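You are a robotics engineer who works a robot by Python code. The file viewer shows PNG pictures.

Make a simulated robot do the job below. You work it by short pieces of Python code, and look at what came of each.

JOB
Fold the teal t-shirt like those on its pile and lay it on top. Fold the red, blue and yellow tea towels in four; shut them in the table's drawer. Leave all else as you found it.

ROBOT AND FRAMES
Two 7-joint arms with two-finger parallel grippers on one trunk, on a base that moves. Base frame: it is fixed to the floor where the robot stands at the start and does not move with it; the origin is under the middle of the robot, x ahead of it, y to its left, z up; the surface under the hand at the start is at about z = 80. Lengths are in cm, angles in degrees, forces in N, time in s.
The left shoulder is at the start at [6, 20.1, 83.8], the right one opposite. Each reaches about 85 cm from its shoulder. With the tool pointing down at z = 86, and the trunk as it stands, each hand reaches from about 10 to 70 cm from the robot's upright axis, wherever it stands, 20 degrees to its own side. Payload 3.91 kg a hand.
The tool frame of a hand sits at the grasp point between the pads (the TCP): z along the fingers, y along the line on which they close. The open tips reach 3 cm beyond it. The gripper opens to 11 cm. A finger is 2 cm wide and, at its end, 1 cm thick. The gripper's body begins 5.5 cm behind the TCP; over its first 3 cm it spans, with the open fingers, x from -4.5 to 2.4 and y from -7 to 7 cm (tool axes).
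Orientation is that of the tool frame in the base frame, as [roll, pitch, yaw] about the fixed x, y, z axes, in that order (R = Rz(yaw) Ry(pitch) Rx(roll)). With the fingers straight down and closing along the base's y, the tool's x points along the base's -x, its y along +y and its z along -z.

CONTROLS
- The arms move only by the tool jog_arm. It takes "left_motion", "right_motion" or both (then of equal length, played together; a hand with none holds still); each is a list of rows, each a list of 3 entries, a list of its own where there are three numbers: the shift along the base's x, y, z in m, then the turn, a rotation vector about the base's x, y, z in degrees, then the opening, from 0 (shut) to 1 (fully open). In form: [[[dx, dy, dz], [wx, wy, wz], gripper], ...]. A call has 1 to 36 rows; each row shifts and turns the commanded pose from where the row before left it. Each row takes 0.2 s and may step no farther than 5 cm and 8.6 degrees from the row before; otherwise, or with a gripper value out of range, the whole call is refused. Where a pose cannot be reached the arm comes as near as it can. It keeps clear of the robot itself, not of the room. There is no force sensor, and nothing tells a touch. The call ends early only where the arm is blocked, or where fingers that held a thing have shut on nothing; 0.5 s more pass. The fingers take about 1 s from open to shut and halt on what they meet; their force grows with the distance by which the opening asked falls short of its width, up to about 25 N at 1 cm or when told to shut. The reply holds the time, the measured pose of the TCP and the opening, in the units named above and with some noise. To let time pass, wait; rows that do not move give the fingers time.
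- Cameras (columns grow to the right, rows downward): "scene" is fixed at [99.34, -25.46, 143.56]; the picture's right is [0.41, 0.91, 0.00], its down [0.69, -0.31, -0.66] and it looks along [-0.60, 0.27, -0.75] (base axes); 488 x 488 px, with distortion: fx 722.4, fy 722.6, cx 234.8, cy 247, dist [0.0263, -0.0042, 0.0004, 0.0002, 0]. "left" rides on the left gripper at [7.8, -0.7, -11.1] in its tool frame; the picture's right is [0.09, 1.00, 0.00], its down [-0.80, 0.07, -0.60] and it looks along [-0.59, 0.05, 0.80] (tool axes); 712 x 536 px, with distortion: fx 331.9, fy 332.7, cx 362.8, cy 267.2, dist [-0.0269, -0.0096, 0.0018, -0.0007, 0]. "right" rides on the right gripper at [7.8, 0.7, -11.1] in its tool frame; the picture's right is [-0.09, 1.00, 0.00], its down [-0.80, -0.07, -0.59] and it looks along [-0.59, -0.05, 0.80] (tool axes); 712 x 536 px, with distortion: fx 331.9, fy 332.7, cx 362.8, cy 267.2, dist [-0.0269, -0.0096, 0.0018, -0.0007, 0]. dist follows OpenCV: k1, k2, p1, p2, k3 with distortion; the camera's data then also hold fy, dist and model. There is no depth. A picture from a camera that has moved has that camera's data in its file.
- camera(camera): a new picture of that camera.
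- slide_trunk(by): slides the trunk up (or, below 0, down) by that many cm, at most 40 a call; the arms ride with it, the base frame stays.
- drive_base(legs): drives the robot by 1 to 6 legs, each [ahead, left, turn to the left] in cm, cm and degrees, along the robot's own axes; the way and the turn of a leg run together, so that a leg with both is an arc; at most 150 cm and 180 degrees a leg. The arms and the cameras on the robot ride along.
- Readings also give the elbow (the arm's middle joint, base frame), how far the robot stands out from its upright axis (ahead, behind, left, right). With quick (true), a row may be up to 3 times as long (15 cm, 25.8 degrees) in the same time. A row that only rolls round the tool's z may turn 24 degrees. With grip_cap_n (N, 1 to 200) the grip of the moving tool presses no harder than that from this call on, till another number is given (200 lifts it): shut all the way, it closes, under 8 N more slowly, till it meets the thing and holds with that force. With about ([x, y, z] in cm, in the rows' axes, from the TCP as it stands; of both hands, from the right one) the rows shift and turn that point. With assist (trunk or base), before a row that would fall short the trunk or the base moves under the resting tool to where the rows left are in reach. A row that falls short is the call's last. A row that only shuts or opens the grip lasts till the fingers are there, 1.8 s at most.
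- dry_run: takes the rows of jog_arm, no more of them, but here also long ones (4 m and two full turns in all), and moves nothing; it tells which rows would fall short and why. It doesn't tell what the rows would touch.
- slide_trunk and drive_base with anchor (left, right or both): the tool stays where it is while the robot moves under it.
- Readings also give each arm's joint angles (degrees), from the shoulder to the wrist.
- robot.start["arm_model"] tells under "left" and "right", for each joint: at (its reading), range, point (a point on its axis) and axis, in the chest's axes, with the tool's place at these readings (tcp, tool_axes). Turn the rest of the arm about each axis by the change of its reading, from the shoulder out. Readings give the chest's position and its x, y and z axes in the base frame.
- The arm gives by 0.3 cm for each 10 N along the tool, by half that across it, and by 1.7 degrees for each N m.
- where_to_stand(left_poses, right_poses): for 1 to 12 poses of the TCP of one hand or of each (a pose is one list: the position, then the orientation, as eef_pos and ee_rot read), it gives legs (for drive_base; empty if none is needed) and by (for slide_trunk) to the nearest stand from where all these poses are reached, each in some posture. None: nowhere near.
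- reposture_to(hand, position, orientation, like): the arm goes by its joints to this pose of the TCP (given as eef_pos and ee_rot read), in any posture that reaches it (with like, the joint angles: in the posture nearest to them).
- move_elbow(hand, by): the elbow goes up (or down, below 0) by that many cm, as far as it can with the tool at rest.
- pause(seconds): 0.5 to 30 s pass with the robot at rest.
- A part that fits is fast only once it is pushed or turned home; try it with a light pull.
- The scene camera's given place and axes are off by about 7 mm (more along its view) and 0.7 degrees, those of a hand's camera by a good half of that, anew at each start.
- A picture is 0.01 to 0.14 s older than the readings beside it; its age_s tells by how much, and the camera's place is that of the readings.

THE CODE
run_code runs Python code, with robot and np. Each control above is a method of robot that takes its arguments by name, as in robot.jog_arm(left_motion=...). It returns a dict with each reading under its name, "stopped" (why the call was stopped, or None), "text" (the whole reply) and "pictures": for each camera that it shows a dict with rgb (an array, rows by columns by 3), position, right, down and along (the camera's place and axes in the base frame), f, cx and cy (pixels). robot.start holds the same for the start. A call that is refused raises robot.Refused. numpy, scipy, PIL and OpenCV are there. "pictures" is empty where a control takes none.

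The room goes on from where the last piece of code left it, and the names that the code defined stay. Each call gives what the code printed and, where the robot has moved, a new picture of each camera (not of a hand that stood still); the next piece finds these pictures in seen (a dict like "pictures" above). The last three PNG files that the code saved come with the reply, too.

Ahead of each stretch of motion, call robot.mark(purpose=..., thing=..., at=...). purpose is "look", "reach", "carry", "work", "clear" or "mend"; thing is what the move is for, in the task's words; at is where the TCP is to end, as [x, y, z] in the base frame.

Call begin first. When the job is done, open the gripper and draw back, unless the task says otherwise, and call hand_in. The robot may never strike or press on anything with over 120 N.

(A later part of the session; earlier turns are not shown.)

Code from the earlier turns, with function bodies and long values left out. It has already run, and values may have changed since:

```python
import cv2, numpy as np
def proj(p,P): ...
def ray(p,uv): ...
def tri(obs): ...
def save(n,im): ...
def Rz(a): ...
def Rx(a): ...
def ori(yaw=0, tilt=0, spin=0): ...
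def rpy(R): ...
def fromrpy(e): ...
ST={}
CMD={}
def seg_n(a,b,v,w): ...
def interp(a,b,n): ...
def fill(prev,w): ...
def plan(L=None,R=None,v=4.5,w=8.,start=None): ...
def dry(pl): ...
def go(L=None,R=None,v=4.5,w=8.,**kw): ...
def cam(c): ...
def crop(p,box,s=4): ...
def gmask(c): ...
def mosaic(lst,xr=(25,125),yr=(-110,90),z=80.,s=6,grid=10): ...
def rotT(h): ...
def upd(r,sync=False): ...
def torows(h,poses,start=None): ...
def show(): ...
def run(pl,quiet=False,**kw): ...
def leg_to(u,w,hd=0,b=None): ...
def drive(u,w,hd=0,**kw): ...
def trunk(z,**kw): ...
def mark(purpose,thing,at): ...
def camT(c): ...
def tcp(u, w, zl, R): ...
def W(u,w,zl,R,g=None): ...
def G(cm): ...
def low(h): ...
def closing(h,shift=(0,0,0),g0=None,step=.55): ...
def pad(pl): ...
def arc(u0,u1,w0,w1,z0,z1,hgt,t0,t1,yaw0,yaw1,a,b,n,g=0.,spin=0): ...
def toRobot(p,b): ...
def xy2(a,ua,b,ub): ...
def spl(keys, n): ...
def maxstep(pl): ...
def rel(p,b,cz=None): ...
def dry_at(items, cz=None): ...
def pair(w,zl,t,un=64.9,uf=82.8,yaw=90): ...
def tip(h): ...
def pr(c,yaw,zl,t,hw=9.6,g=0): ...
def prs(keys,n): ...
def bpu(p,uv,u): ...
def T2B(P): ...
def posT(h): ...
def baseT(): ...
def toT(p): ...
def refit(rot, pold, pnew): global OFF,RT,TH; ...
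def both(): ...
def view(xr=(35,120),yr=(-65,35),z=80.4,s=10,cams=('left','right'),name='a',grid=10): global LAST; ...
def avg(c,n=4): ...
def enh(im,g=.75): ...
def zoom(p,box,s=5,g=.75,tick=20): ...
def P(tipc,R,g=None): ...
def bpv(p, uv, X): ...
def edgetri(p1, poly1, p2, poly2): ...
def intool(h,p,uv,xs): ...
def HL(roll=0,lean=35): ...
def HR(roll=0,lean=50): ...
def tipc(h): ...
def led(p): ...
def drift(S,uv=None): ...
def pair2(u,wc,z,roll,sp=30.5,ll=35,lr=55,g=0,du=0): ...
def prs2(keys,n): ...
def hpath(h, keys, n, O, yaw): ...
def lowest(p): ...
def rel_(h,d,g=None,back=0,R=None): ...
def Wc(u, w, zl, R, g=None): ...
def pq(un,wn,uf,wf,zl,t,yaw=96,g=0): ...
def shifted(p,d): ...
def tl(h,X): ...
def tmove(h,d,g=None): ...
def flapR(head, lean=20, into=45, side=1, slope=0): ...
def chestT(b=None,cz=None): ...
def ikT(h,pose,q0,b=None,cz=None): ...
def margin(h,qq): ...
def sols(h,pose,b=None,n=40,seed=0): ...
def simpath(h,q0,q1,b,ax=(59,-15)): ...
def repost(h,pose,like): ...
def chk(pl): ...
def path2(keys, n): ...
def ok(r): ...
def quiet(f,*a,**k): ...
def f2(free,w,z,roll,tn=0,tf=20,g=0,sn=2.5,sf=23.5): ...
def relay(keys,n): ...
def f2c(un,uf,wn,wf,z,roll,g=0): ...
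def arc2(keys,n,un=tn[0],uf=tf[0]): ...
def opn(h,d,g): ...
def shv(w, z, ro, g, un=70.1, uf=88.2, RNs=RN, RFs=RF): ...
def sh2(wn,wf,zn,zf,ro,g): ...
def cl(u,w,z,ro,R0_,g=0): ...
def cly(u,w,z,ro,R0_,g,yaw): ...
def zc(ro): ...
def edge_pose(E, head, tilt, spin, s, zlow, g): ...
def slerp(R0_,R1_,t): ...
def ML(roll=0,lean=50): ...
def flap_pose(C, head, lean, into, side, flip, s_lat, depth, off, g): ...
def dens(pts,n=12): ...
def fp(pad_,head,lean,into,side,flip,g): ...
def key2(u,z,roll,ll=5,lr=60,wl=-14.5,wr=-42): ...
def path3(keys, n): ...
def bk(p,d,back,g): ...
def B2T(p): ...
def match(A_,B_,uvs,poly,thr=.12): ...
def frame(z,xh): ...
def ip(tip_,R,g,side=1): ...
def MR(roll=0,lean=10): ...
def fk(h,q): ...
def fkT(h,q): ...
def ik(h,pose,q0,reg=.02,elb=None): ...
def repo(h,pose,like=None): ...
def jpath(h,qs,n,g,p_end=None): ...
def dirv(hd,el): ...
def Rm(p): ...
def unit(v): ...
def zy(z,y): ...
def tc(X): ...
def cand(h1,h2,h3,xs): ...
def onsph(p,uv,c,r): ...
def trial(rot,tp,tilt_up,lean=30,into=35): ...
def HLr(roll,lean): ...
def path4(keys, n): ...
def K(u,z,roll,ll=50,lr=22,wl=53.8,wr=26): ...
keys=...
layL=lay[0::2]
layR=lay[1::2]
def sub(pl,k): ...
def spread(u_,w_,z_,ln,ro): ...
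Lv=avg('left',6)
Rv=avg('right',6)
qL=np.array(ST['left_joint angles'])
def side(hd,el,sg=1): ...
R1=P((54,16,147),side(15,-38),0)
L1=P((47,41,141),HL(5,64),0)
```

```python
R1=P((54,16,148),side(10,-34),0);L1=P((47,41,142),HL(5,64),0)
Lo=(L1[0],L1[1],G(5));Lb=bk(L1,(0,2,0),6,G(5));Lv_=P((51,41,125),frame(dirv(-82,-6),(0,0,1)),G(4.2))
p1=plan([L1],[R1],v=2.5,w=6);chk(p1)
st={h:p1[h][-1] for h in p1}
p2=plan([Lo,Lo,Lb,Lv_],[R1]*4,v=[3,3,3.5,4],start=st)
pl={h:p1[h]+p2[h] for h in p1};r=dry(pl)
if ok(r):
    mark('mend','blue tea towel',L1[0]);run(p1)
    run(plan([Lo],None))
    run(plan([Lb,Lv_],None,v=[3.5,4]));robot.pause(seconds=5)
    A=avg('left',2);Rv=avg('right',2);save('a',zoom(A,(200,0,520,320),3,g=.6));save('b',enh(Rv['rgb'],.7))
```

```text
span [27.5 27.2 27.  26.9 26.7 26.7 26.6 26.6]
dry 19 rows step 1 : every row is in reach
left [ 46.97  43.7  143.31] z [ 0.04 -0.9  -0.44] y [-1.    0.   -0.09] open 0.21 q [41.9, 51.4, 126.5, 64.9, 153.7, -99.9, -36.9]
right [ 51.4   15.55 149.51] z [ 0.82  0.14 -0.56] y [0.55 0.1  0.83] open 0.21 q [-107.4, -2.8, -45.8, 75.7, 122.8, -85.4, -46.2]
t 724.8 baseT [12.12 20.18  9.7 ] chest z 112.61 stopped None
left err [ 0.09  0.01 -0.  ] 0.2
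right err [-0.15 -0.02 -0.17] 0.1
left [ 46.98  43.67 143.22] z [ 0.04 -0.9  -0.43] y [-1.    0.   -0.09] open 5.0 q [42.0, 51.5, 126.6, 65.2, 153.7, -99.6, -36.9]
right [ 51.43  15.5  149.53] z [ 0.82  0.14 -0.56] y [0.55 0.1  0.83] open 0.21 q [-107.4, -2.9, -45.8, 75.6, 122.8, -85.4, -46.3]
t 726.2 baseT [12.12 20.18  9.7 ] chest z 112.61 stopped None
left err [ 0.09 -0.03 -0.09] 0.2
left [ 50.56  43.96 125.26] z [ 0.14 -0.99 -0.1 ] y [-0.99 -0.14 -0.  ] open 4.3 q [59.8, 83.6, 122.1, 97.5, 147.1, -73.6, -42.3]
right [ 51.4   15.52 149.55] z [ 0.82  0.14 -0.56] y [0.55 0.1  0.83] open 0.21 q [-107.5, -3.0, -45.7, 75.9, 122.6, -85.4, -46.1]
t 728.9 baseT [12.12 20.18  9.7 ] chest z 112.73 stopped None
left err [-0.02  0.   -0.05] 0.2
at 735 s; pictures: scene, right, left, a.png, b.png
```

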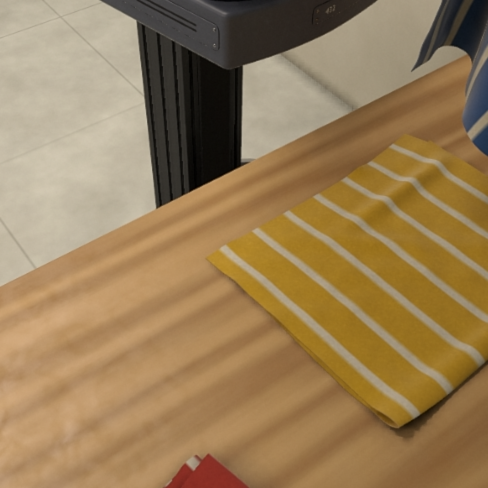

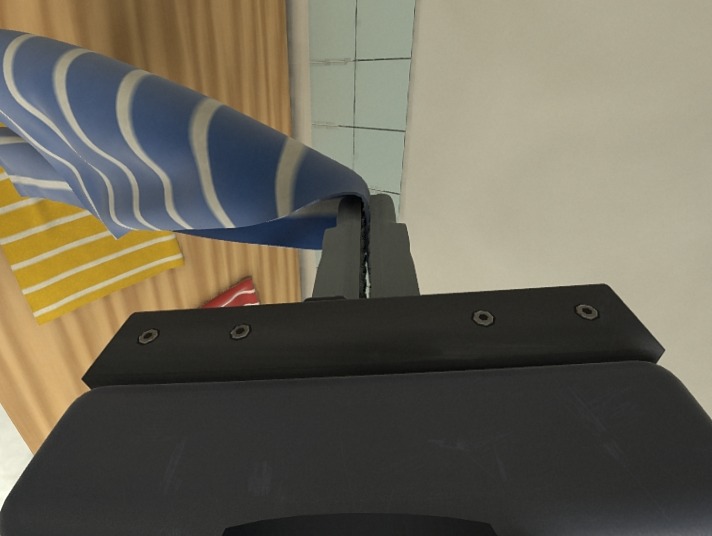

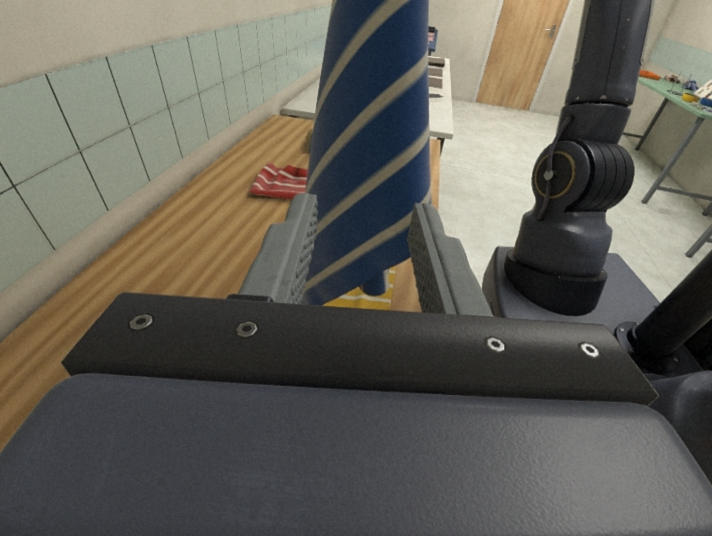

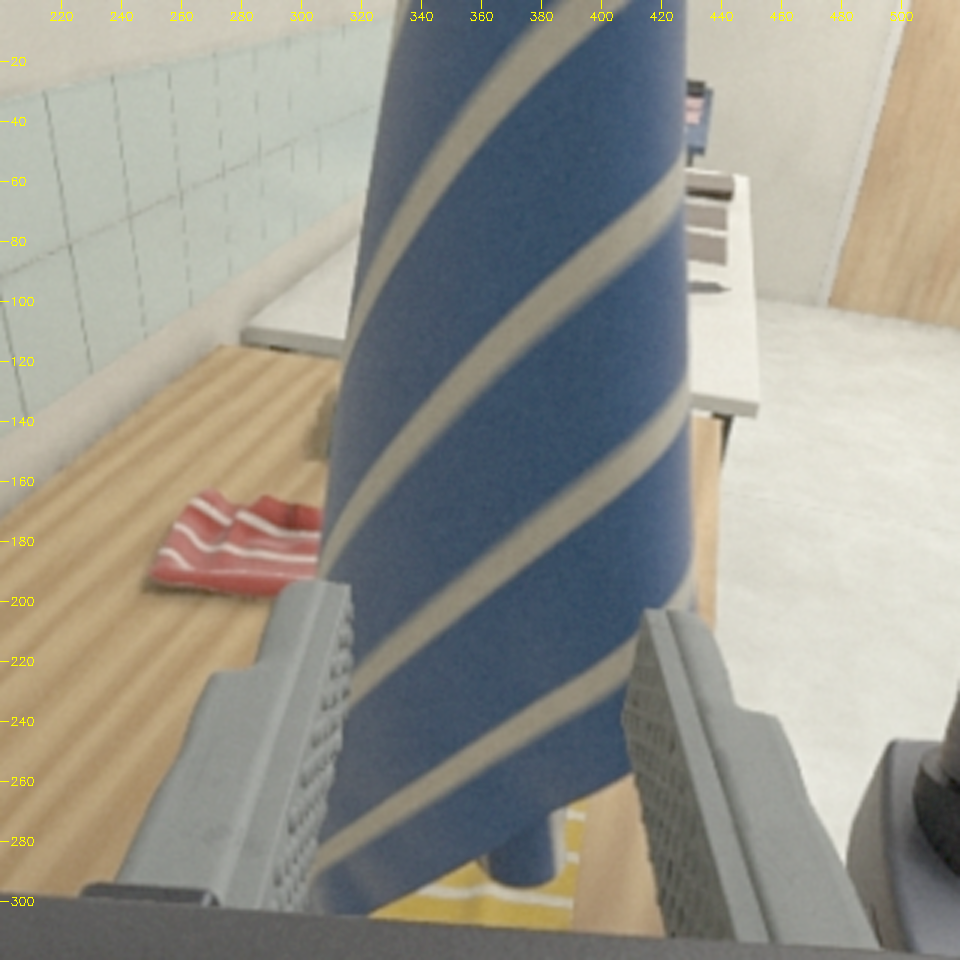

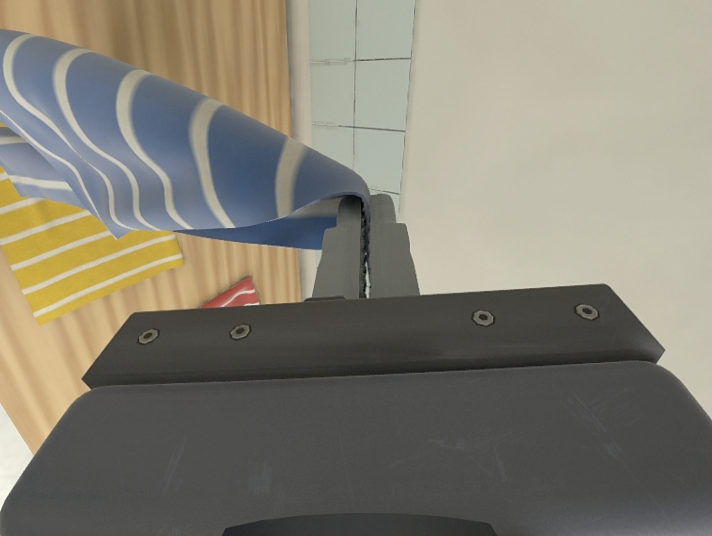

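```python
Rv=avg('right',5);save('a',zoom(Rv,(0,20,240,280),4,g=.6))
tipR=CMD['right'][0]+3*CMD['right'][1][:,2]
for uv,r_ in[((119,238),31.),((108,228),31.05),((90,208),31.3),((70,186),31.8),((45,160),32.6),((20,138),33.8),((130,232),27.8),((144,230),23),((184,229),13.5)]:
    X_=onsph(Rv,uv,tipR,r_);d_=X_-tipR;print(uv,np.round(X_,1),'pos heading',round(np.degrees(np.arctan2(d_[1],d_[0]))%360),np.round(proj(A,X_)))
```

```text
Traceback (most recent call last):
  File "code271", line 4, in <module>
    X_=onsph(Rv,uv,tipR,r_);d_=X_-tipR;print(uv,np.round(X_,1),'pos heading',round(np.degrees(np.arctan2(d_[1],d_[0]))%360),np.round(proj(A,X_)))
  File "code244", line 3, in onsph
    d=ray(p,[uv])[0];o=p['position']-c;b=o@d;t=-b+np.sqrt(b*b-o@o+r*r);return p['position']+t*d
      ~~~^^^^^^^^
  File "code2", line 19, in ray
    n=cv2.undistortPointsIter(np.array(uv,float).reshape(-1,1,2),K(p),np.array(p['dist']),None,None,(3,50,1e-9)).reshape(-1,2)
                                                                 ~^^^
TypeError: K() missing 2 required positional arguments: 'z' and 'roll'
at 735 s; pictures: a.png
```

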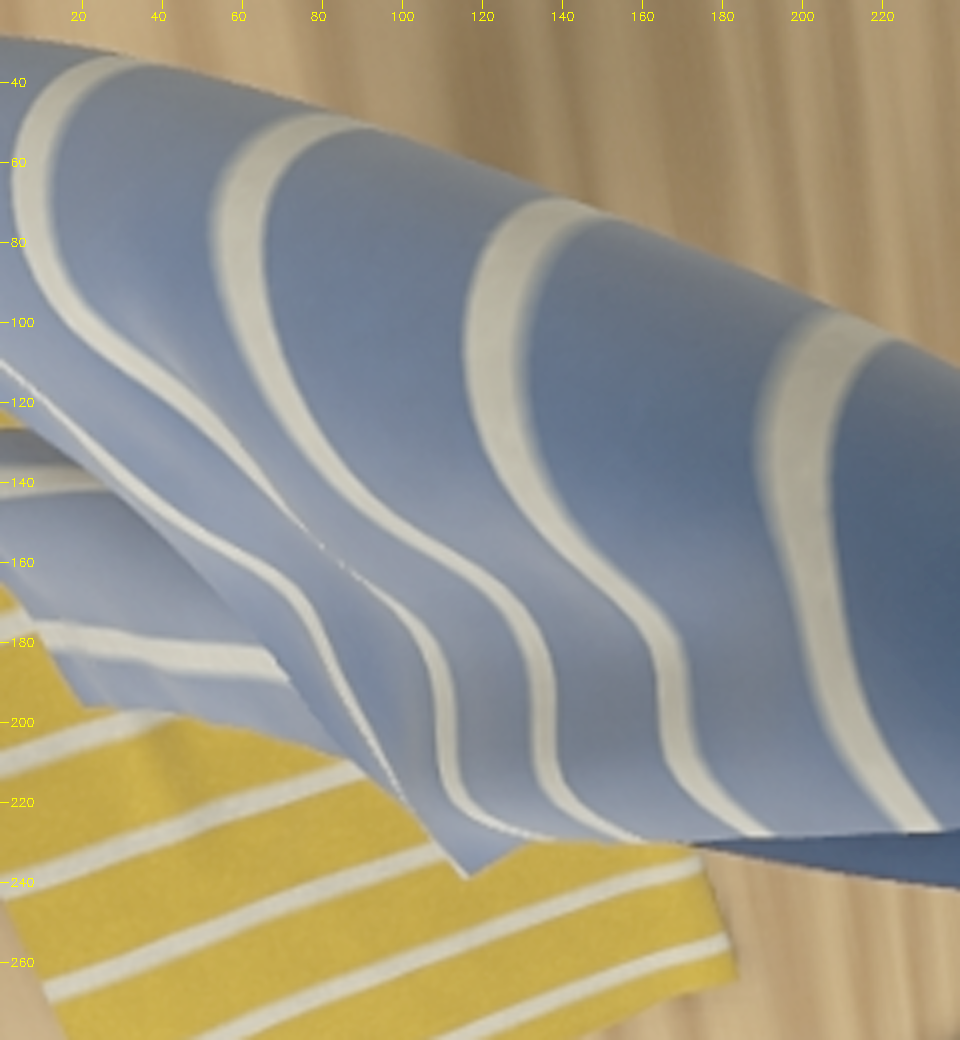

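```python
KY=K
def K(p): return np.array([[p['f'],0,p['cx']],[0,p.get('fy',p['f']),p['cy']],[0,0,1.]])
print([k for k in Rv if k!='rgb'])
for uv,r_ in[((117,238),28),((100,220),28),((72,165),29),((30,135),30),((131,229),23),((158,230),18.3),((190,229),13.5)]:
    X_=onsph(Rv,uv,tipR,r_);d_=X_-tipR;print(uv,np.round(X_,1),'pos heading',round(np.degrees(np.arctan2(d_[1],d_[0]))%360),np.round(proj(A,X_)))
```

```text
['position', 'right', 'down', 'along', 'f', 'cx', 'cy', 'fy', 'dist', 'model', 'age_s', 'T']
(117, 238) [ 51.9   9.1 120.9] pos heading 253 [388. 112.]
(100, 220) [ 51.2  11.1 120.6] pos heading 240 [392. 120.]
(72, 165) [ 51.   16.  119.2] pos heading 180 [390. 146.]
(30, 135) [ 49.   18.8 118.6] pos heading 151 [405. 164.]
(131, 229) [ 51.8  11.2 125.6] pos heading 245 [394.  75.]
(158, 230) [ 52.   12.1 130.2] pos heading 243 [398.  28.]
(190, 229) [ 52.1  13.2 134.9] pos heading 236 [403. -28.]
at 735 s; pictures: none, as the robot has not moved
```

```python
cor0=np.array([51.9,8.8,118.])-tipR
def trial2(hd,el,tp,lean=25,into=38):
    R3=P(tp,side(hd,el),0);rot=hd-10;An=np.array(tp)+Rz(rot)@cor0;n_=7+rot
    Rg=flapR(n_,lean,into,1)@Rz(180);pre=P(An-9*Rg[:,2],Rg,G(4.2));g=fp(An+[0,0,2],n_,lean,into,1,1,4.2)
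    Lm=P((56,34,119),frame(dirv(-55,10),(-.7,-.5,.4)),G(4.2));Rm_=P(((54+tp[0])/2,(16+tp[1])/2,148),side((10+hd)/2,(el-34)/2),0)
    r=quiet(dry,plan([Lm,pre,g],[Rm_,R3,R3]));print(hd,el,tp,np.round(An),np.round(Rg[:,2],2),r['text'][:260])
    return R3,pre,g
for a_ in[(-50,-28,(64,10,148)),(-60,-24,(63,6,148)),(-60,-24,(60,10,148)),(-70,-20,(60,5,148)),(-45,-28,(66,12,147))]: trial2(*a_)
```

```text
-50 -28 (64, 10, 148) [ 57.   8. 118.] [ 0.64 -0.29  0.71] every row is in reach
-60 -24 (63, 6, 148) [ 56.   6. 118.] [ 0.58 -0.4   0.71] every row is in reach
-60 -24 (60, 10, 148) [ 53.  10. 118.] [ 0.58 -0.4   0.71] every row is in reach
-70 -20 (60, 5, 148) [ 53.   6. 118.] [ 0.5  -0.49  0.71] every row is in reach
-45 -28 (66, 12, 147) [ 59.  10. 117.] [ 0.66 -0.23  0.71] every row is in reach
at 735 s; pictures: scene
```

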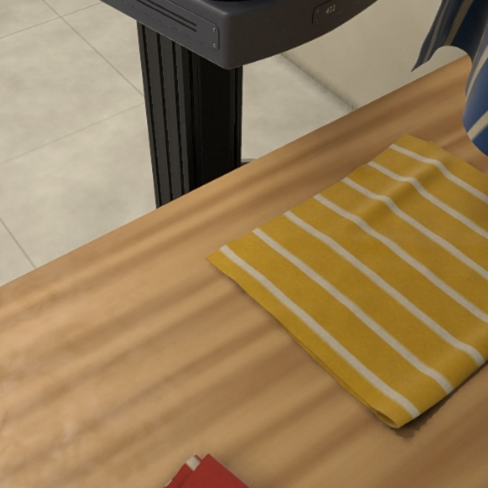

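```python
R3=P((62,8,148),side(-62,-24),0);Rm_=P((58,12,148),side(-26,-29),0)
La=P((53,36,121),frame(dirv(-78,0),(-.7,0,.7)),G(4.2));Lm=P((55,25,115),frame(dirv(-80,14),(-1,0,0)),G(4.2))
pl=plan([La,Lm],[Rm_,R3],v=2.5,w=5);r=dry(pl)
if ok(r):
    mark('mend','blue tea towel',Lm[0]);run(pl);robot.pause(seconds=5)
    A=avg('left',2);Rv=avg('right',2);save('a',zoom(A,(220,0,540,260),3,g=.55))
```

```text
dry 19 rows step 1 : every row is in reach
left [ 54.55  27.81 114.2 ] z [ 0.17 -0.96  0.24] y [-0.   -0.24 -0.97] open 4.3 q [51.9, 111.8, 101.9, 110.3, 132.1, -43.4, -143.0]
right [ 60.62  10.38 149.13] z [ 0.43 -0.81 -0.41] y [ 0.19 -0.36  0.91] open 0.21 q [-68.4, 40.0, -60.3, 45.4, 127.3, -102.0, -23.6]
t 739.4 baseT [12.12 20.18  9.7 ] chest z 112.49 stopped None
left err [ 0.06 -0.06 -0.07] 0.3
right err [-0.1  -0.04 -0.09] 0.2
at 745 s; pictures: scene, right, left, a.png
```

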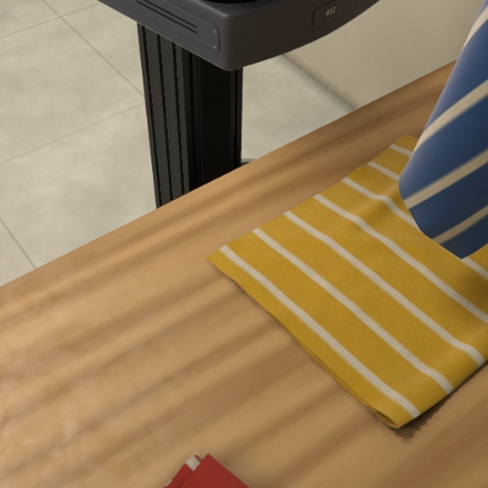

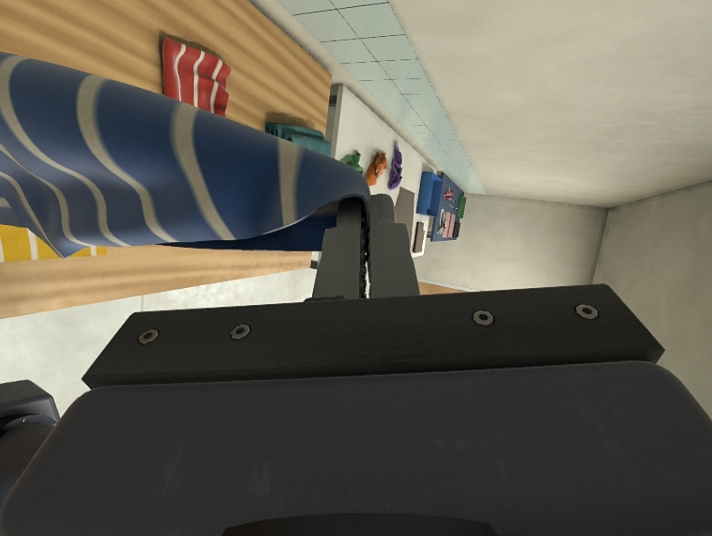

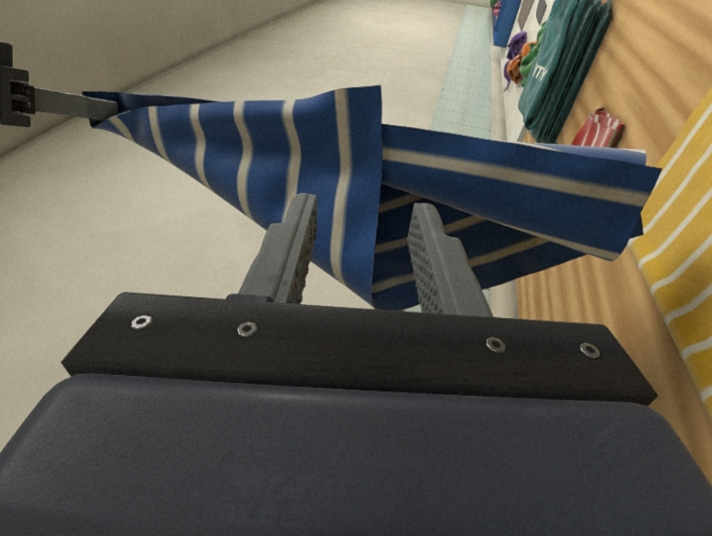

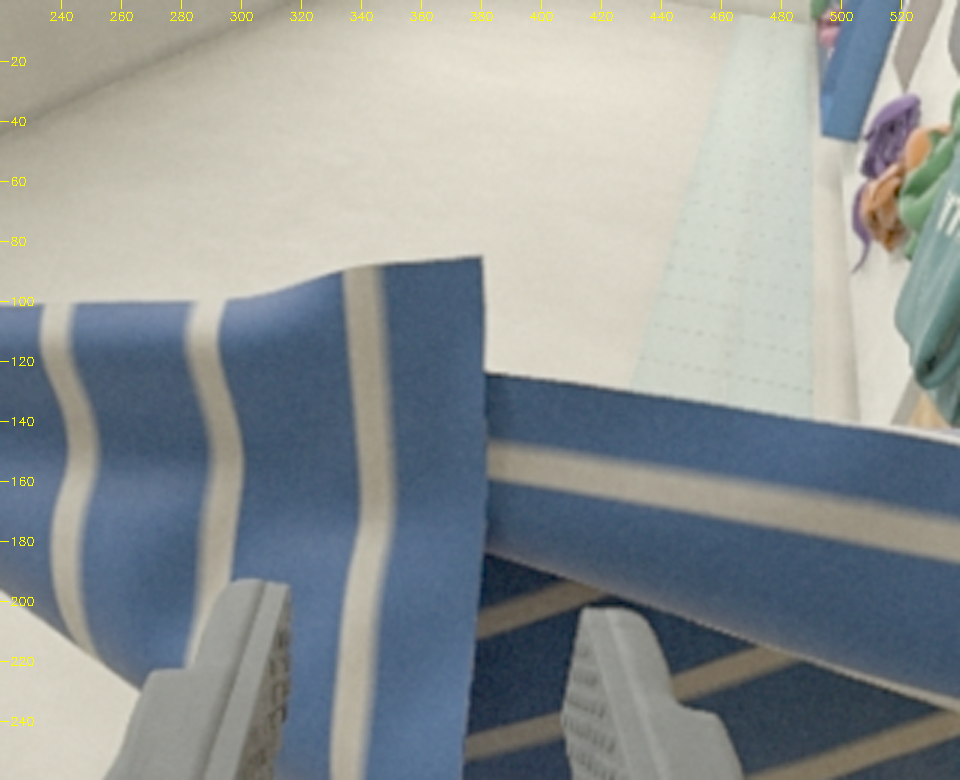

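```python
Rv=avg('right',4);A=avg('left',4);save('a',zoom(Rv,(0,130,180,280),5,g=.55))
print(tri([(A,(380.5,85)),(Rv,(63,258))]),tri([(A,(341,88)),(Rv,(66,256))]),tri([(A,(288,100)),(Rv,(95,247))]),tri([(A,(238,101)),(Rv,(128,246))]))
tipR=CMD['right'][0]+3*CMD['right'][1][:,2]
for uv,r_ in[((380.5,85),31),((381,125),31.2),((381,170),31.8),((377,230),33)]:
    d=ray(A,[uv])[0];print(uv,[(np.round(A['position']+t_*d,1).tolist(),np.round(proj(Rv,A['position']+t_*d)).astype(int).tolist()) for t_ in(30,32,34,36)])
```

```text
(array([ 54.67,   6.74, 118.3 ]), array([0.34, 0.34])) (array([ 55.33,   7.86, 121.47]), array([0.52, 0.52])) (array([ 56.99,   8.17, 126.4 ]), array([0.41, 0.41])) (array([ 57.81,   8.63, 131.29]), array([0.45, 0.45]))
(380.5, 85) [([53.6, 9.1, 117.9], [32, 276]), ([54.2, 7.3, 118.3], [58, 268]), ([54.7, 5.4, 118.6], [83, 260]), ([55.3, 3.5, 119.0], [106, 252])]
(381, 125) [([56.4, 10.0, 117.3], [14, 244]), ([57.1, 8.2, 117.6], [40, 235]), ([57.9, 6.4, 117.9], [65, 226]), ([58.7, 4.6, 118.2], [89, 218])]
(381, 170) [([59.6, 11.5, 116.6], [-15, 205]), ([60.6, 9.8, 116.8], [12, 193]), ([61.6, 8.0, 117.1], [37, 183]), ([62.5, 6.3, 117.3], [61, 174])]
(377, 230) [([63.9, 14.3, 115.7], [-65, 146]), ([65.2, 12.8, 115.9], [-40, 131]), ([66.4, 11.2, 116.1], [-16, 118]), ([67.7, 9.7, 116.3], [8, 105])]
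at 745 s; pictures: a.png
```

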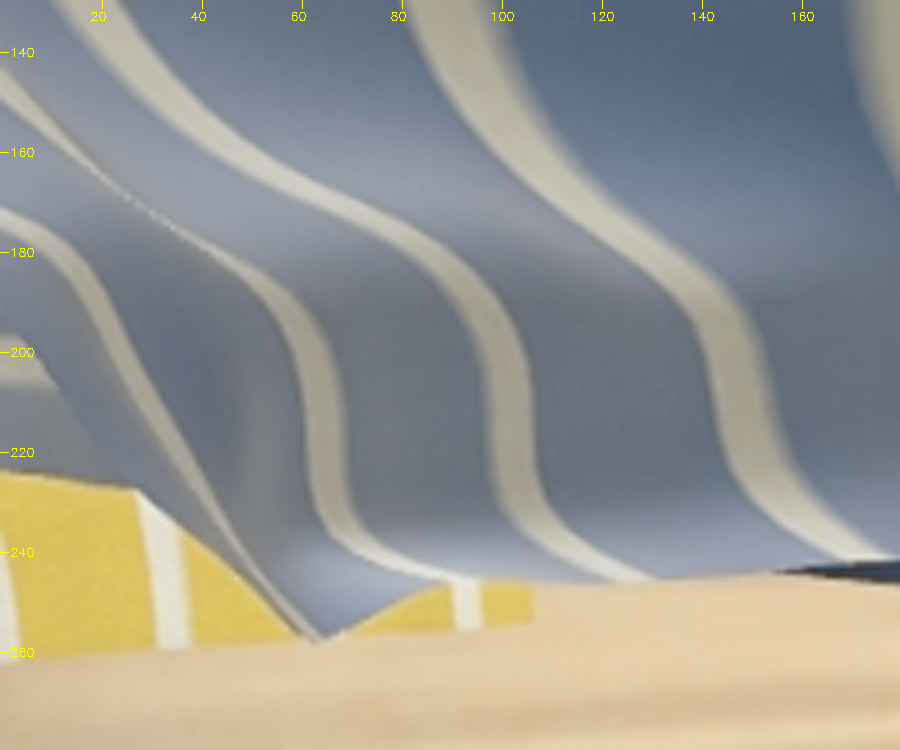

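```python
Ac=np.array([54.4,6.9,118.3]);e_=dirv(28,0)
for lean,into in[(30,38),(25,40),(20,40)]:
    Rg=flapR(-62,lean,into,1)@Rz(180)
    padp=Ac+e_*1.9+[0,0,2.3]
    g=fp(padp+dirv(-62,0)*.6,-62,lean,into,1,1,4.2);pre=(g[0]-6.5*Rg[:,2],Rg,G(4.2))
    for via in(None,P((57,20,116),frame(dirv(-50,22),(-.8,-.4,.4)),G(4.2)),P((55,18,114),frame(dirv(-70,40),(-.8,-.4,.4)),G(4.2))):
        print(lean,into,via is not None,quiet(dry,plan(([via] if via else [])+[pre,g],None))['text'][:200])
    print(np.round(Rg[:,2],2),ik('left',g,[35,100,70,100,60,55,-100],elb=100))
```

```text
30 38 False left hand would fall short: row 4, 5, 6, 7 (row 4: joint 2, 7 at its end (1 is at the shoulder); short by 2.3 cm and 8.0 degrees; another posture of the arm reaches the last pose; with assist the robo
30 38 True every row is in reach
30 38 True left hand would fall short: row 3, 4, 5, 6, 7, 8 (row 3: joint 2, 7 at its end (1 is at the shoulder); short by 1.3 cm and 5.0 degrees; another posture of the arm reaches the last pose; with assist th
[ 0.64 -0.36  0.68] (array([  10.,  110.,   72.,  112.,  118.,   67., -130.]), 0.0, array([ 45.,  48., 100.]), array([ 41.,  17., 106.]))
25 40 False left hand would fall short: row 4, 5, 6, 7 (row 4: joint 2, 7 at its end (1 is at the shoulder); short by 2.0 cm and 6.0 degrees; another posture of the arm reaches the last pose; with assist the robo
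25 40 True every row is in reach
25 40 True left hand would fall short: row 3, 4, 5, 6, 7, 8 (row 3: joint 2, 7 at its end (1 is at the shoulder); short by 1.3 cm and 5.0 degrees; another posture of the arm reaches the last pose; with assist th
[ 0.59 -0.42  0.69] (array([  12.,  109.,   72.,  112.,  116.,   61., -130.]), 0.0, array([ 45.,  49., 100.]), array([ 42.,  19., 106.]))
20 40 False left hand would fall short: row 3, 4, 5, 6 (row 3: joint 2, 7 at its end (1 is at the shoulder); short by 0.9 cm and 3.0 degrees; another posture of the arm reaches the last pose; with assist the robo
20 40 True every row is in reach
20 40 True left hand would fall short: row 3, 4, 5, 6, 7 (row 3: joint 2, 7 at its end (1 is at the shoulder); short by 1.3 cm and 5.0 degrees; another posture of the arm reaches the last pose; with assist the r
[ 0.53 -0.44  0.72] (array([  14.,  108.,   71.,  110.,  111.,   58., -128.]), 0.0, array([ 45.,  50., 100.]), array([ 43.,  19., 105.]))
at 745 s; pictures: scene
```

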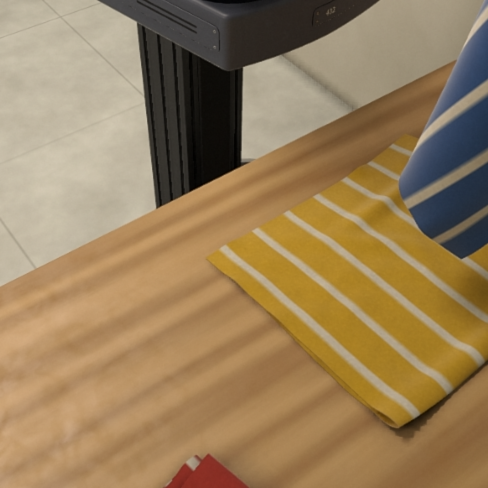

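```python
Rg=flapR(-62,30,38,1)@Rz(180)
g=fp(padp+dirv(-62,0)*.6,-62,30,38,1,1,4.2);pre=(g[0]-7*Rg[:,2]+[0,0,.3],Rg,G(4.2))
via=P((56,20,116),frame(dirv(-50,22),(-.8,-.4,.4)),G(4.2))
pl=plan([via,pre],None,v=3);r=dry(pl);print(g[0]+3*Rg[:,2],pre[0]+3*Rg[:,2])
if ok(r):
    run(pl);B_=avg('left',3);save('a',zoom(B_,(220,40,520,300),3,g=.55));print(proj(B_,Ac))
```

```text
dry 9 rows step 1 : every row is in reach
[ 56.15316788   9.02683636 121.7196748 ] [ 51.6947163   11.53719385 117.24261349]
left [ 49.84  12.55 115.19] z [ 0.64 -0.36  0.68] y [ 0.09 -0.84 -0.54] open 4.3 q [16.1, 111.7, 60.9, 119.5, 111.0, 73.3, -130.1]
right [ 60.6   10.34 149.12] z [ 0.43 -0.81 -0.41] y [ 0.19 -0.36  0.91] open 0.21 q [-68.5, 39.9, -60.3, 45.9, 127.2, -101.9, -23.4]
t 747.1 baseT [12.11 20.19  9.7 ] chest z 112.59 stopped None
left err [ 0.06 -0.06 -0.01] 0.4
[423.31586542 190.06743211]
at 748 s; pictures: scene, left, a.png
```

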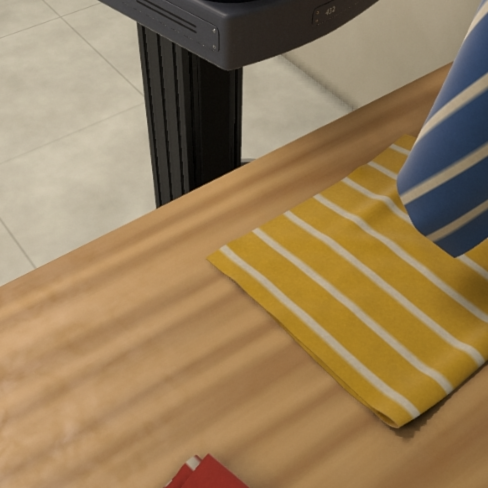

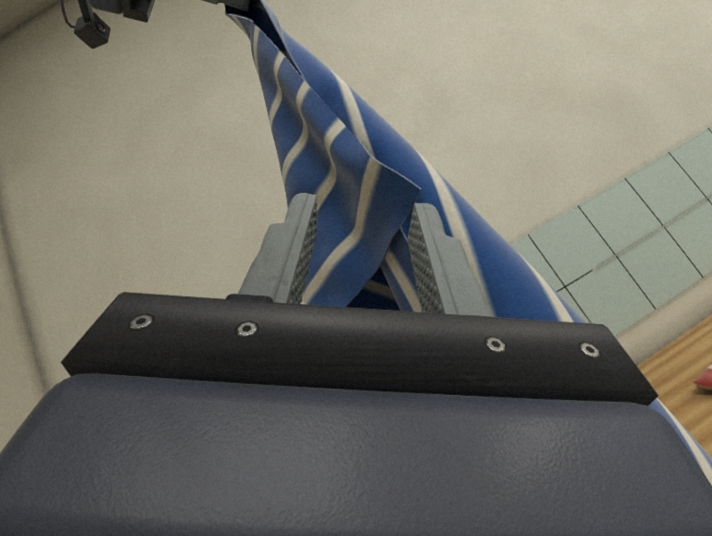

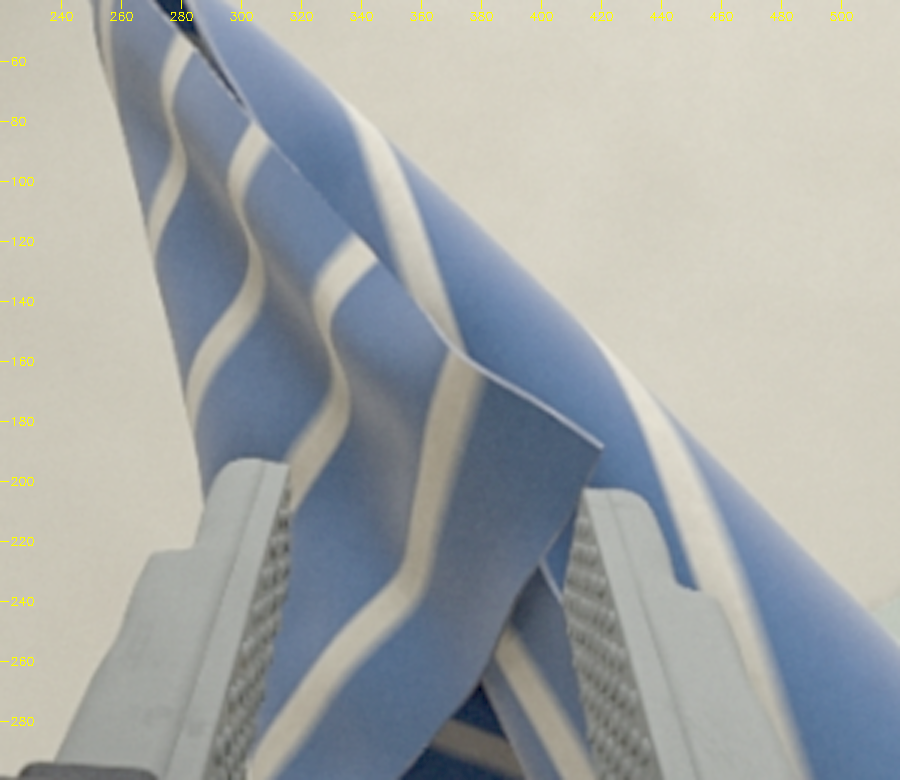

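```python
Ac,res=tri([(A,(380.5,85)),(B_,(420,189))]);print(Ac,res)
s1=tri([(A,(341,88)),(B_,(376,160))]);s2=tri([(A,(288,100)),(B_,(340,122))]);print(s1,s2)
match(A,B_,[(381,100),(381,120),(381,145),(381,170)],[(420,189),(411,208),(400,227),(388,248),(380,268),(360,292)])
print('layer edge');match(A,B_,[(385,123),(400,125),(430,128)],[(400,227),(407,242),(420,265)])
print('stripe');match(A,B_,[(343,110),(345,140),(346,165)],[(376,160),(367,180),(363,205),(358,235),(340,250)])
```

```text
[ 54.2    7.11 118.35] [0.03 0.03]
(array([ 54.68,   8.21, 121.51]), array([0.02, 0.02])) (array([ 56.54,   8.29, 126.4 ]), array([0.03, 0.03]))
(381, 100) [55.19, 7.76, 118.01] [412.0, 206.0] 0.01
(381, 120) [56.5, 8.69, 117.61] [400.0, 227.0] 0.0
(381, 145) [58.19, 9.82, 117.13] [387.0, 250.0] 0.01
(381, 170) [60.17, 10.49, 116.72] [381.0, 266.0] 0.01
layer edge
(385, 123) [56.69, 8.7, 117.22] [403.0, 233.0] 0.01
(400, 125) [56.54, 8.85, 115.87] [412.0, 252.0] 0.02
(430, 128) [56.05, 9.07, 114.06] [420.0, 265.0] 0.74
stripe
(343, 110) [56.07, 9.27, 120.92] [366.0, 186.0] 0.02
(345, 140) [58.35, 9.97, 120.38] [362.0, 212.0] 0.01
(346, 165) [60.45, 10.46, 120.04] [359.0, 230.0] 0.03
at 748 s; pictures: none, as the robot has not moved
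```

```python
s_=unit([.14,.33,.93]);l_=unit([.8,.55,-.25]);l_=unit(l_-(l_@s_)*s_);n_=np.cross(l_,s_);print(n_)
def grasp(phi,into,dep=2.6,off=0.):
    c,s=np.cos(np.radians(phi)),np.sin(np.radians(phi));f=c*s_+s*l_;x=-(c*l_-s*s_)
    a=np.cos(np.radians(into))*f+np.sin(np.radians(into))*n_;R=np.c_[x,np.cross(a,x),a]
    tip_in=Ac+dep*a-x*off+R[:,1]*.15   # inner pad's tip
    return P(tip_in-R[:,1]*2.1,R,G(4.2)),tip_in
for phi,into in[(25,25),(25,32),(25,38),(20,32),(15,32),(15,25),(25,45)]:
    g,ti=grasp(phi,into,off=.2);pre=(g[0]-4*g[1][:,2]+g[1][:,1]*.5,g[1],G(4.2))
    print(phi,into,np.round(g[1][:,2],2),np.round(ti,1),quiet(dry,plan([pre,g],None))['text'][:160],ik('left',g,ST['left_joint angles'],elb=100)[::3])
```

```text
[ 0.59559655 -0.78109379  0.18750262]
25 25 [0.67 0.14 0.73] [ 56.1   7.4 120.1] every row is in reach (array([ -10.,  117.,   74.,   94.,  108.,  101., -122.]), array([ 40.,   6., 103.]))
25 32 [0.71 0.03 0.71] [ 56.2   7.1 120. ] every row is in reach (array([  -6.,  116.,   72.,   99.,  112.,   95., -124.]), array([ 39.,   8., 104.]))
25 38 [ 0.73 -0.07  0.68] [ 56.3   6.9 119.9] every row is in reach (array([  -3.,  114.,   72.,  104.,  116.,   90., -125.]), array([ 39.,  10., 105.]))
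20 32 [0.66 0.   0.75] [ 56.1   7.1 120.2] every row is in reach (array([  -4.,  115.,   71.,   99.,  109.,   93., -124.]), array([ 40.,   9., 103.]))
15 32 [ 0.6  -0.03  0.8 ] [ 56.    7.  120.3] every row is in reach (array([  -3.,  115.,   70.,   98.,  105.,   91., -125.]), array([ 41.,  10., 102.]))
15 25 [0.56 0.08 0.82] [ 55.9   7.3 120.4] every row is in reach (array([  -7.,  116.,   70.,   92.,  101.,   97., -123.]), array([ 42.,   7., 101.]))
25 45 [ 0.75 -0.18  0.64] [ 56.3   6.6 119.8] every row is in reach (array([   1.,  113.,   72.,  109.,  121.,   83., -127.]), array([ 39.,  13., 106.]))
at 748 s; pictures: scene
```

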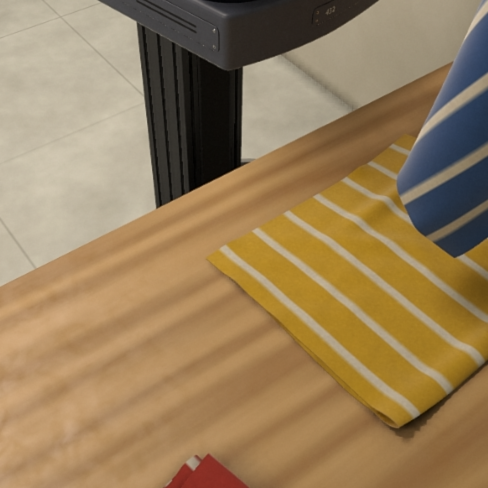

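```python
g,ti=grasp(24,25,dep=2.7,off=.2);pre=(g[0]-4.2*g[1][:,2]+g[1][:,1]*.6,g[1],G(4.2));g1=(g[0]+g[1][:,1]*.4,g[1],G(4.2))
pl=plan([pre,g1],None,v=[2,1.5]);r=dry(pl)
if ok(r):
    run(pl);C_=avg('left',3);save('a',zoom(C_,(240,60,520,320),3,g=.55));print(proj(C_,Ac))
```

```text
dry 7 rows step 1 : every row is in reach
left [ 53.73   8.47 118.16] z [0.66 0.13 0.74] y [ 0.35 -0.93 -0.14] open 4.3 q [-10.7, 114.5, 71.3, 92.7, 110.4, 102.6, -120.8]
right [ 60.62  10.25 149.1 ] z [ 0.43 -0.81 -0.41] y [ 0.19 -0.36  0.91] open 0.21 q [-68.6, 39.9, -60.3, 46.1, 127.2, -101.8, -23.3]
t 749.4 baseT [12.12 20.18  9.7 ] chest z 112.66 stopped None
left err [ 0.13 -0.11 -0.05] 0.3
[396.22913694 255.67345502]
at 750 s; pictures: scene, left, a.png
```

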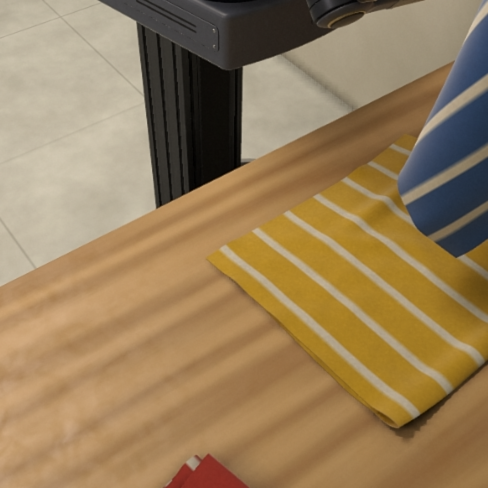

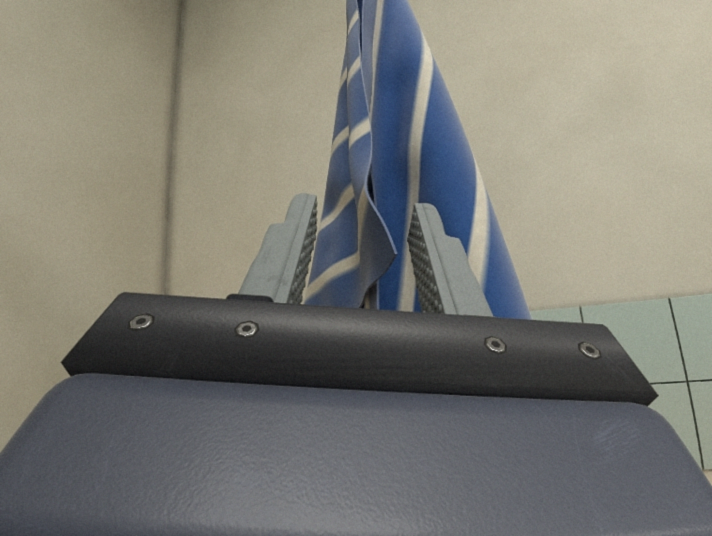

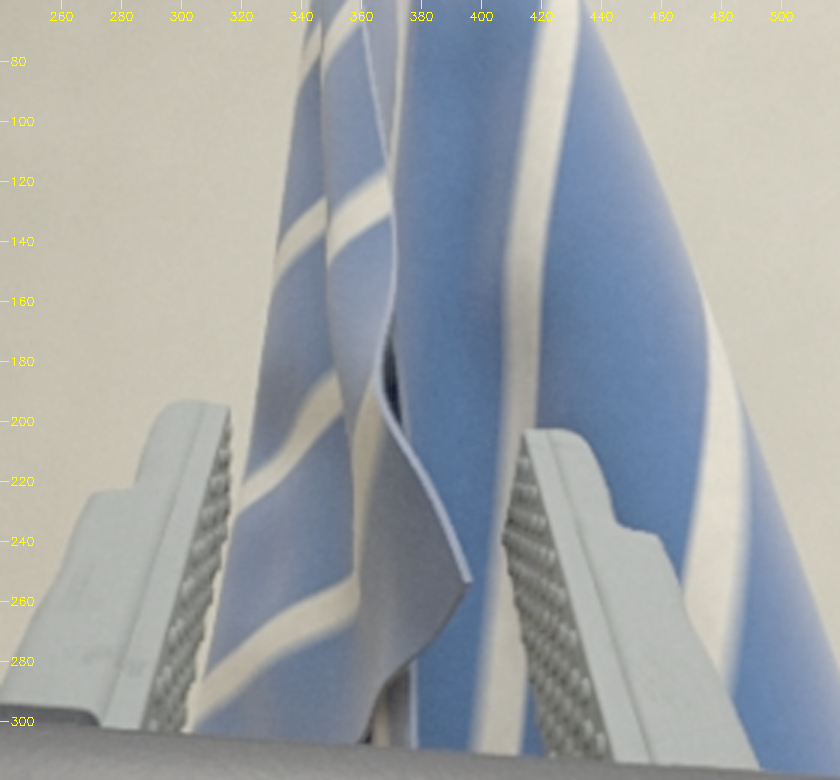

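```python
run({'left':closing('left',shift=CMD['left'][1][:,1]*.4,step=.9)})
save('a',zoom(avg('left',3),(240,60,520,320),3,g=.55))
```

```text
left [ 53.79   8.12 118.12] z [0.66 0.13 0.74] y [ 0.34 -0.93 -0.14] open 0.17 q [-11.3, 114.7, 71.5, 92.2, 110.7, 102.5, -120.8]
right [ 60.62  10.24 149.11] z [ 0.43 -0.81 -0.41] y [ 0.19 -0.36  0.91] open 0.21 q [-68.6, 39.9, -60.3, 46.1, 127.2, -101.8, -23.3]
t 752.4 baseT [12.12 20.18  9.7 ] chest z 112.66 stopped None
left err [ 0.05 -0.08 -0.03] 0.5
at 753 s; pictures: scene, left, a.png
```

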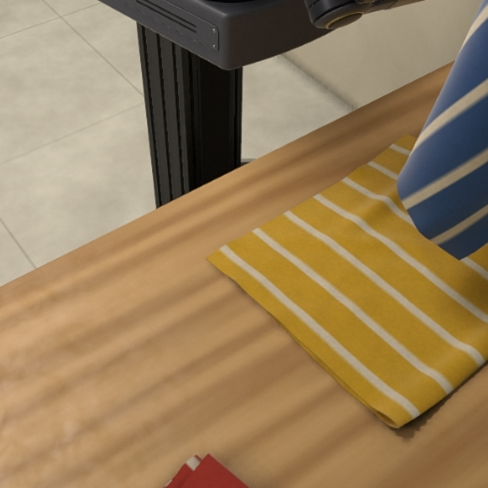

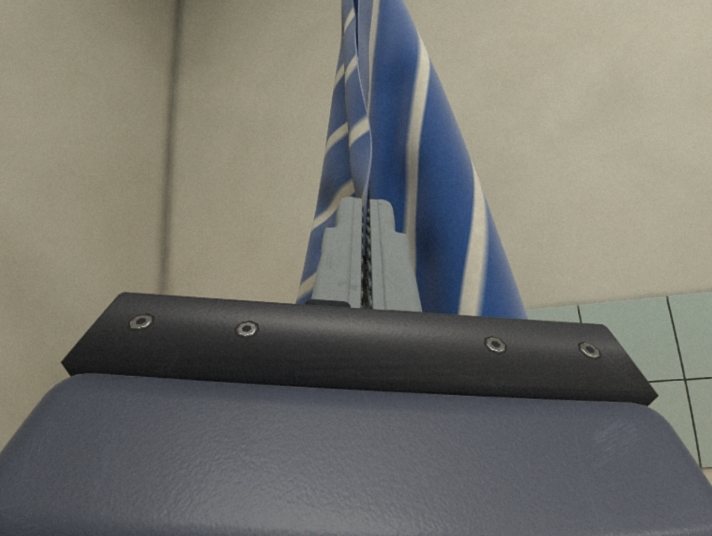

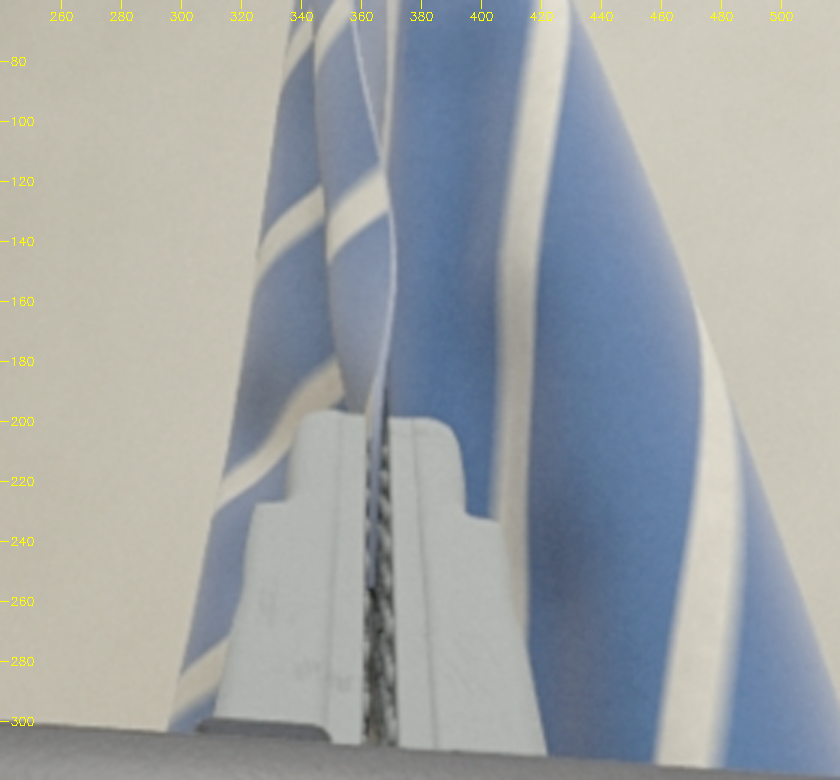

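```python
def mkkeys(u0,llh=55,rh=18):
    return [KY(u0,138.5,rh,llh,25),KY(u0+4.5,130,15,55,23),KY(u0+11.5,122,15,55,20),KY(u0+19.5,112,20,55,20),KY(u0+27.5,102.5,28,54,20),KY(u0+19.5,99,36,50,20),KY(u0+9.5,91,44,46,18),KY(u0+1.5,83.3,48,42,16)]
for u0,llh,rh in[(51.5,55,18),(51.5,55,25),(54,55,22)]:
    keys=mkkeys(u0,llh,rh);ps=[path4([k,k],1) for k in keys];layL=[p['left'][0] for p in ps];layR=[p['right'][0] for p in ps]
    for h1,e1,h2,e2 in[(-35,35,-65,5),(-45,30,-75,0),(-25,30,-55,0)]:
        Lw=[P((56,20,123),frame(dirv(h1,e1),(-.7,-.6,.5)),0),P((57,33,131),frame(dirv(h2,e2),(-.5,-.4,.8)),0),P((55,46,138),HL(15,70),0),layL[0]]
        Rw=[P((61,10,148),side(-40,-27),0),P((59,14,148),side(-10,-35),0),P((56,20,144),MR(42,12),0),layR[0]]
        p1=plan(Lw,Rw,v=3,w=6.5);p2=sub(p1,2);pl={'left':p2['left']+layL[1:],'right':p2['right']+layR[1:]}
        print(u0,llh,rh,h1,len(p1['left']),quiet(dry,pl)['text'][:300])
chk(p1)
```

```text
51.5 55 18 -35 26 left hand would fall short: row 17, 20 (row 17: joint 4 at its end (1 is at the shoulder); short by 2.8 cm and 2.0 degrees; another posture of the arm reaches the last pose; with assist the robot looks for a place from which the rows are in reach)
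51.5 55 18 -45 28 left hand would fall short: row 18, 21 (row 18: joint 4 at its end (1 is at the shoulder); short by 2.8 cm and 2.0 degrees; another posture of the arm reaches the last pose; with assist the robot looks for a place from which the rows are in reach)
51.5 55 18 -25 25 left hand would fall short: row 17, 20 (row 17: joint 4 at its end (1 is at the shoulder); short by 2.8 cm and 2.0 degrees; another posture of the arm reaches the last pose; with assist the robot looks for a place from which the rows are in reach)
51.5 55 25 -35 25 left hand would fall short: row 17 (row 17: joint 4 at its end (1 is at the shoulder); short by 2.8 cm and 2.0 degrees; another posture of the arm reaches the last pose; with assist the robot looks for a place from which the rows are in reach)
51.5 55 25 -45 27 left hand would fall short: row 18 (row 18: joint 4 at its end (1 is at the shoulder); short by 2.8 cm and 2.0 degrees; another posture of the arm reaches the last pose; with assist the robot looks for a place from which the rows are in reach)
51.5 55 25 -25 24 left hand would fall short: row 16 (row 16: joint 4 at its end (1 is at the shoulder); short by 2.8 cm and 2.0 degrees; another posture of the arm reaches the last pose; with assist the robot looks for a place from which the rows are in reach)
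54 55 22 -35 25 left hand would fall short: row 17, 20 (row 17: joint 4 at its end (1 is at the shoulder); short by 9.3 cm and 6.0 degrees; another posture of the arm reaches the last pose; with assist the robot looks for a place from which the rows are in reach)
54 55 22 -45 27 left hand would fall short: row 18, 21 (row 18: joint 4 at its end (1 is at the shoulder); short by 9.3 cm and 6.0 degrees; another posture of the arm reaches the last pose; with assist the robot looks for a place from which the rows are in reach)
54 55 22 -25 24 left hand would fall short: row 16, 19 (row 16: joint 4 at its end (1 is at the shoulder); short by 9.3 cm and 6.0 degrees; another posture of the arm reaches the last pose; with assist the robot looks for a place from which the rows are in reach)
span [27.9 27.5 27.3 27.2 27.2 27.4 26.8 26.4 26.  25.7 25.5 25.5 25.5 25.6
 25.3 25.1 25.2 25.5 26.  26.7 26.8 27.  27.3 27.8]
at 753 s; pictures: scene
```

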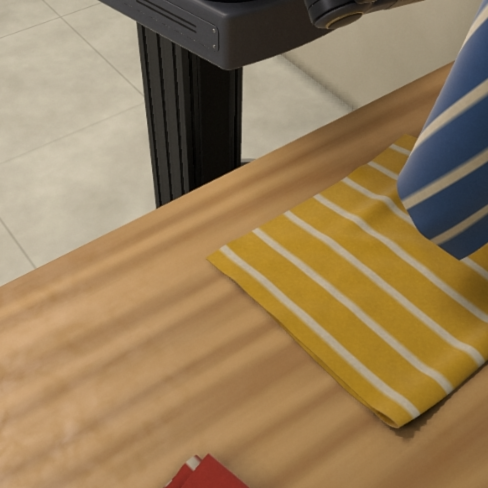

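```python
def mkkeys(u0,llh=55,rh=20,zt=102.5):
    return [KY(u0,138.5,rh,llh,25),KY(u0+4.5,130,18,55,23),KY(u0+11.5,122,20,55,20),KY(u0+19.5,112,26,52,20),KY(u0+27.5,zt,34,48,20),KY(u0+19.5,99,40,48,20),KY(u0+9.5,91,44,46,18),KY(u0+1.5,83.3,48,42,16)]
for u0 in(48,49,50):
    keys=mkkeys(u0);ps=[path4([k,k],1) for k in keys];layL=[p['left'][0] for p in ps];layR=[p['right'][0] for p in ps]
    Lw=[P((56,20,123),frame(dirv(-30,32),(-.7,-.6,.5)),0),P((56,33.5,131),frame(dirv(-60,2),(-.5,-.4,.8)),0),P((53,46,138),HL(17,70),0),layL[0]]
    Rw=[P((61,10,148),side(-40,-27),0),P((59,14,148),side(-10,-35),0),P((55,20,144),MR(42,12),0),layR[0]]
    p1=plan(Lw,Rw,v=3,w=6.5);p2=sub(p1,1);pl={'left':p2['left']+layL[1:],'right':p2['right']+layR[1:]}
    print(u0,len(p1['left']),quiet(dry,pl)['text'][:300])
chk(p1);print([round(float(max(l[0][2]+3*l[1][2,2]-62,r_[0][2]+3*r_[1][2,2]-53.3)),1) for l,r_ in zip(p1['left'],p1['right'])]);print([round(float(max(l[0][2]+3*l[1][2,2]-54.5,r_[0][2]+3*r_[1][2,2]-61.5)),1) for l,r_ in zip(p1['left'],p1['right'])])
```

```text
48 24 right hand would fall short: row 31 (row 31: the arm would meet the other arm; short by 7.8 cm and 3.0 degrees; the last pose is in reach with the trunk moved by -25.0 cm; with assist the robot looks for a place from which the rows are in reach)
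49 24 right hand would fall short: row 31 (row 31: the arm would meet the other arm; short by 7.5 cm and 2.0 degrees; the last pose is in reach with the trunk moved by -25.0 cm; with assist the robot looks for a place from which the rows are in reach)
50 24 right hand would fall short: row 31 (row 31: the arm would meet the other arm; short by 7.1 cm and 2.0 degrees; the last pose is in reach with the trunk moved by -25.0 cm; with assist the robot looks for a place from which the rows are in reach)
span [27.9 27.5 27.3 27.2 27.2 27.4 26.9 26.5 26.2 25.9 25.8 25.8 25.9 26.
 25.7 25.5 25.5 25.8 26.2 26.8 26.8 27.  27.4 27.8]
[94.7, 94.7, 94.7, 94.7, 94.7, 94.7, 94.7, 94.7, 94.7, 94.7, 94.7, 94.7, 94.7, 94.7, 94.0, 93.3, 92.7, 92.0, 91.3, 90.7, 89.2, 87.7, 86.3, 84.9]
[86.5, 86.5, 86.5, 86.5, 86.5, 86.5, 86.5, 86.5, 86.5, 86.5, 86.5, 86.5, 86.5, 86.5, 85.8, 85.1, 84.5, 83.8, 83.1, 83.5, 83.7, 83.9, 84.1, 84.3]
at 753 s; pictures: scene
```

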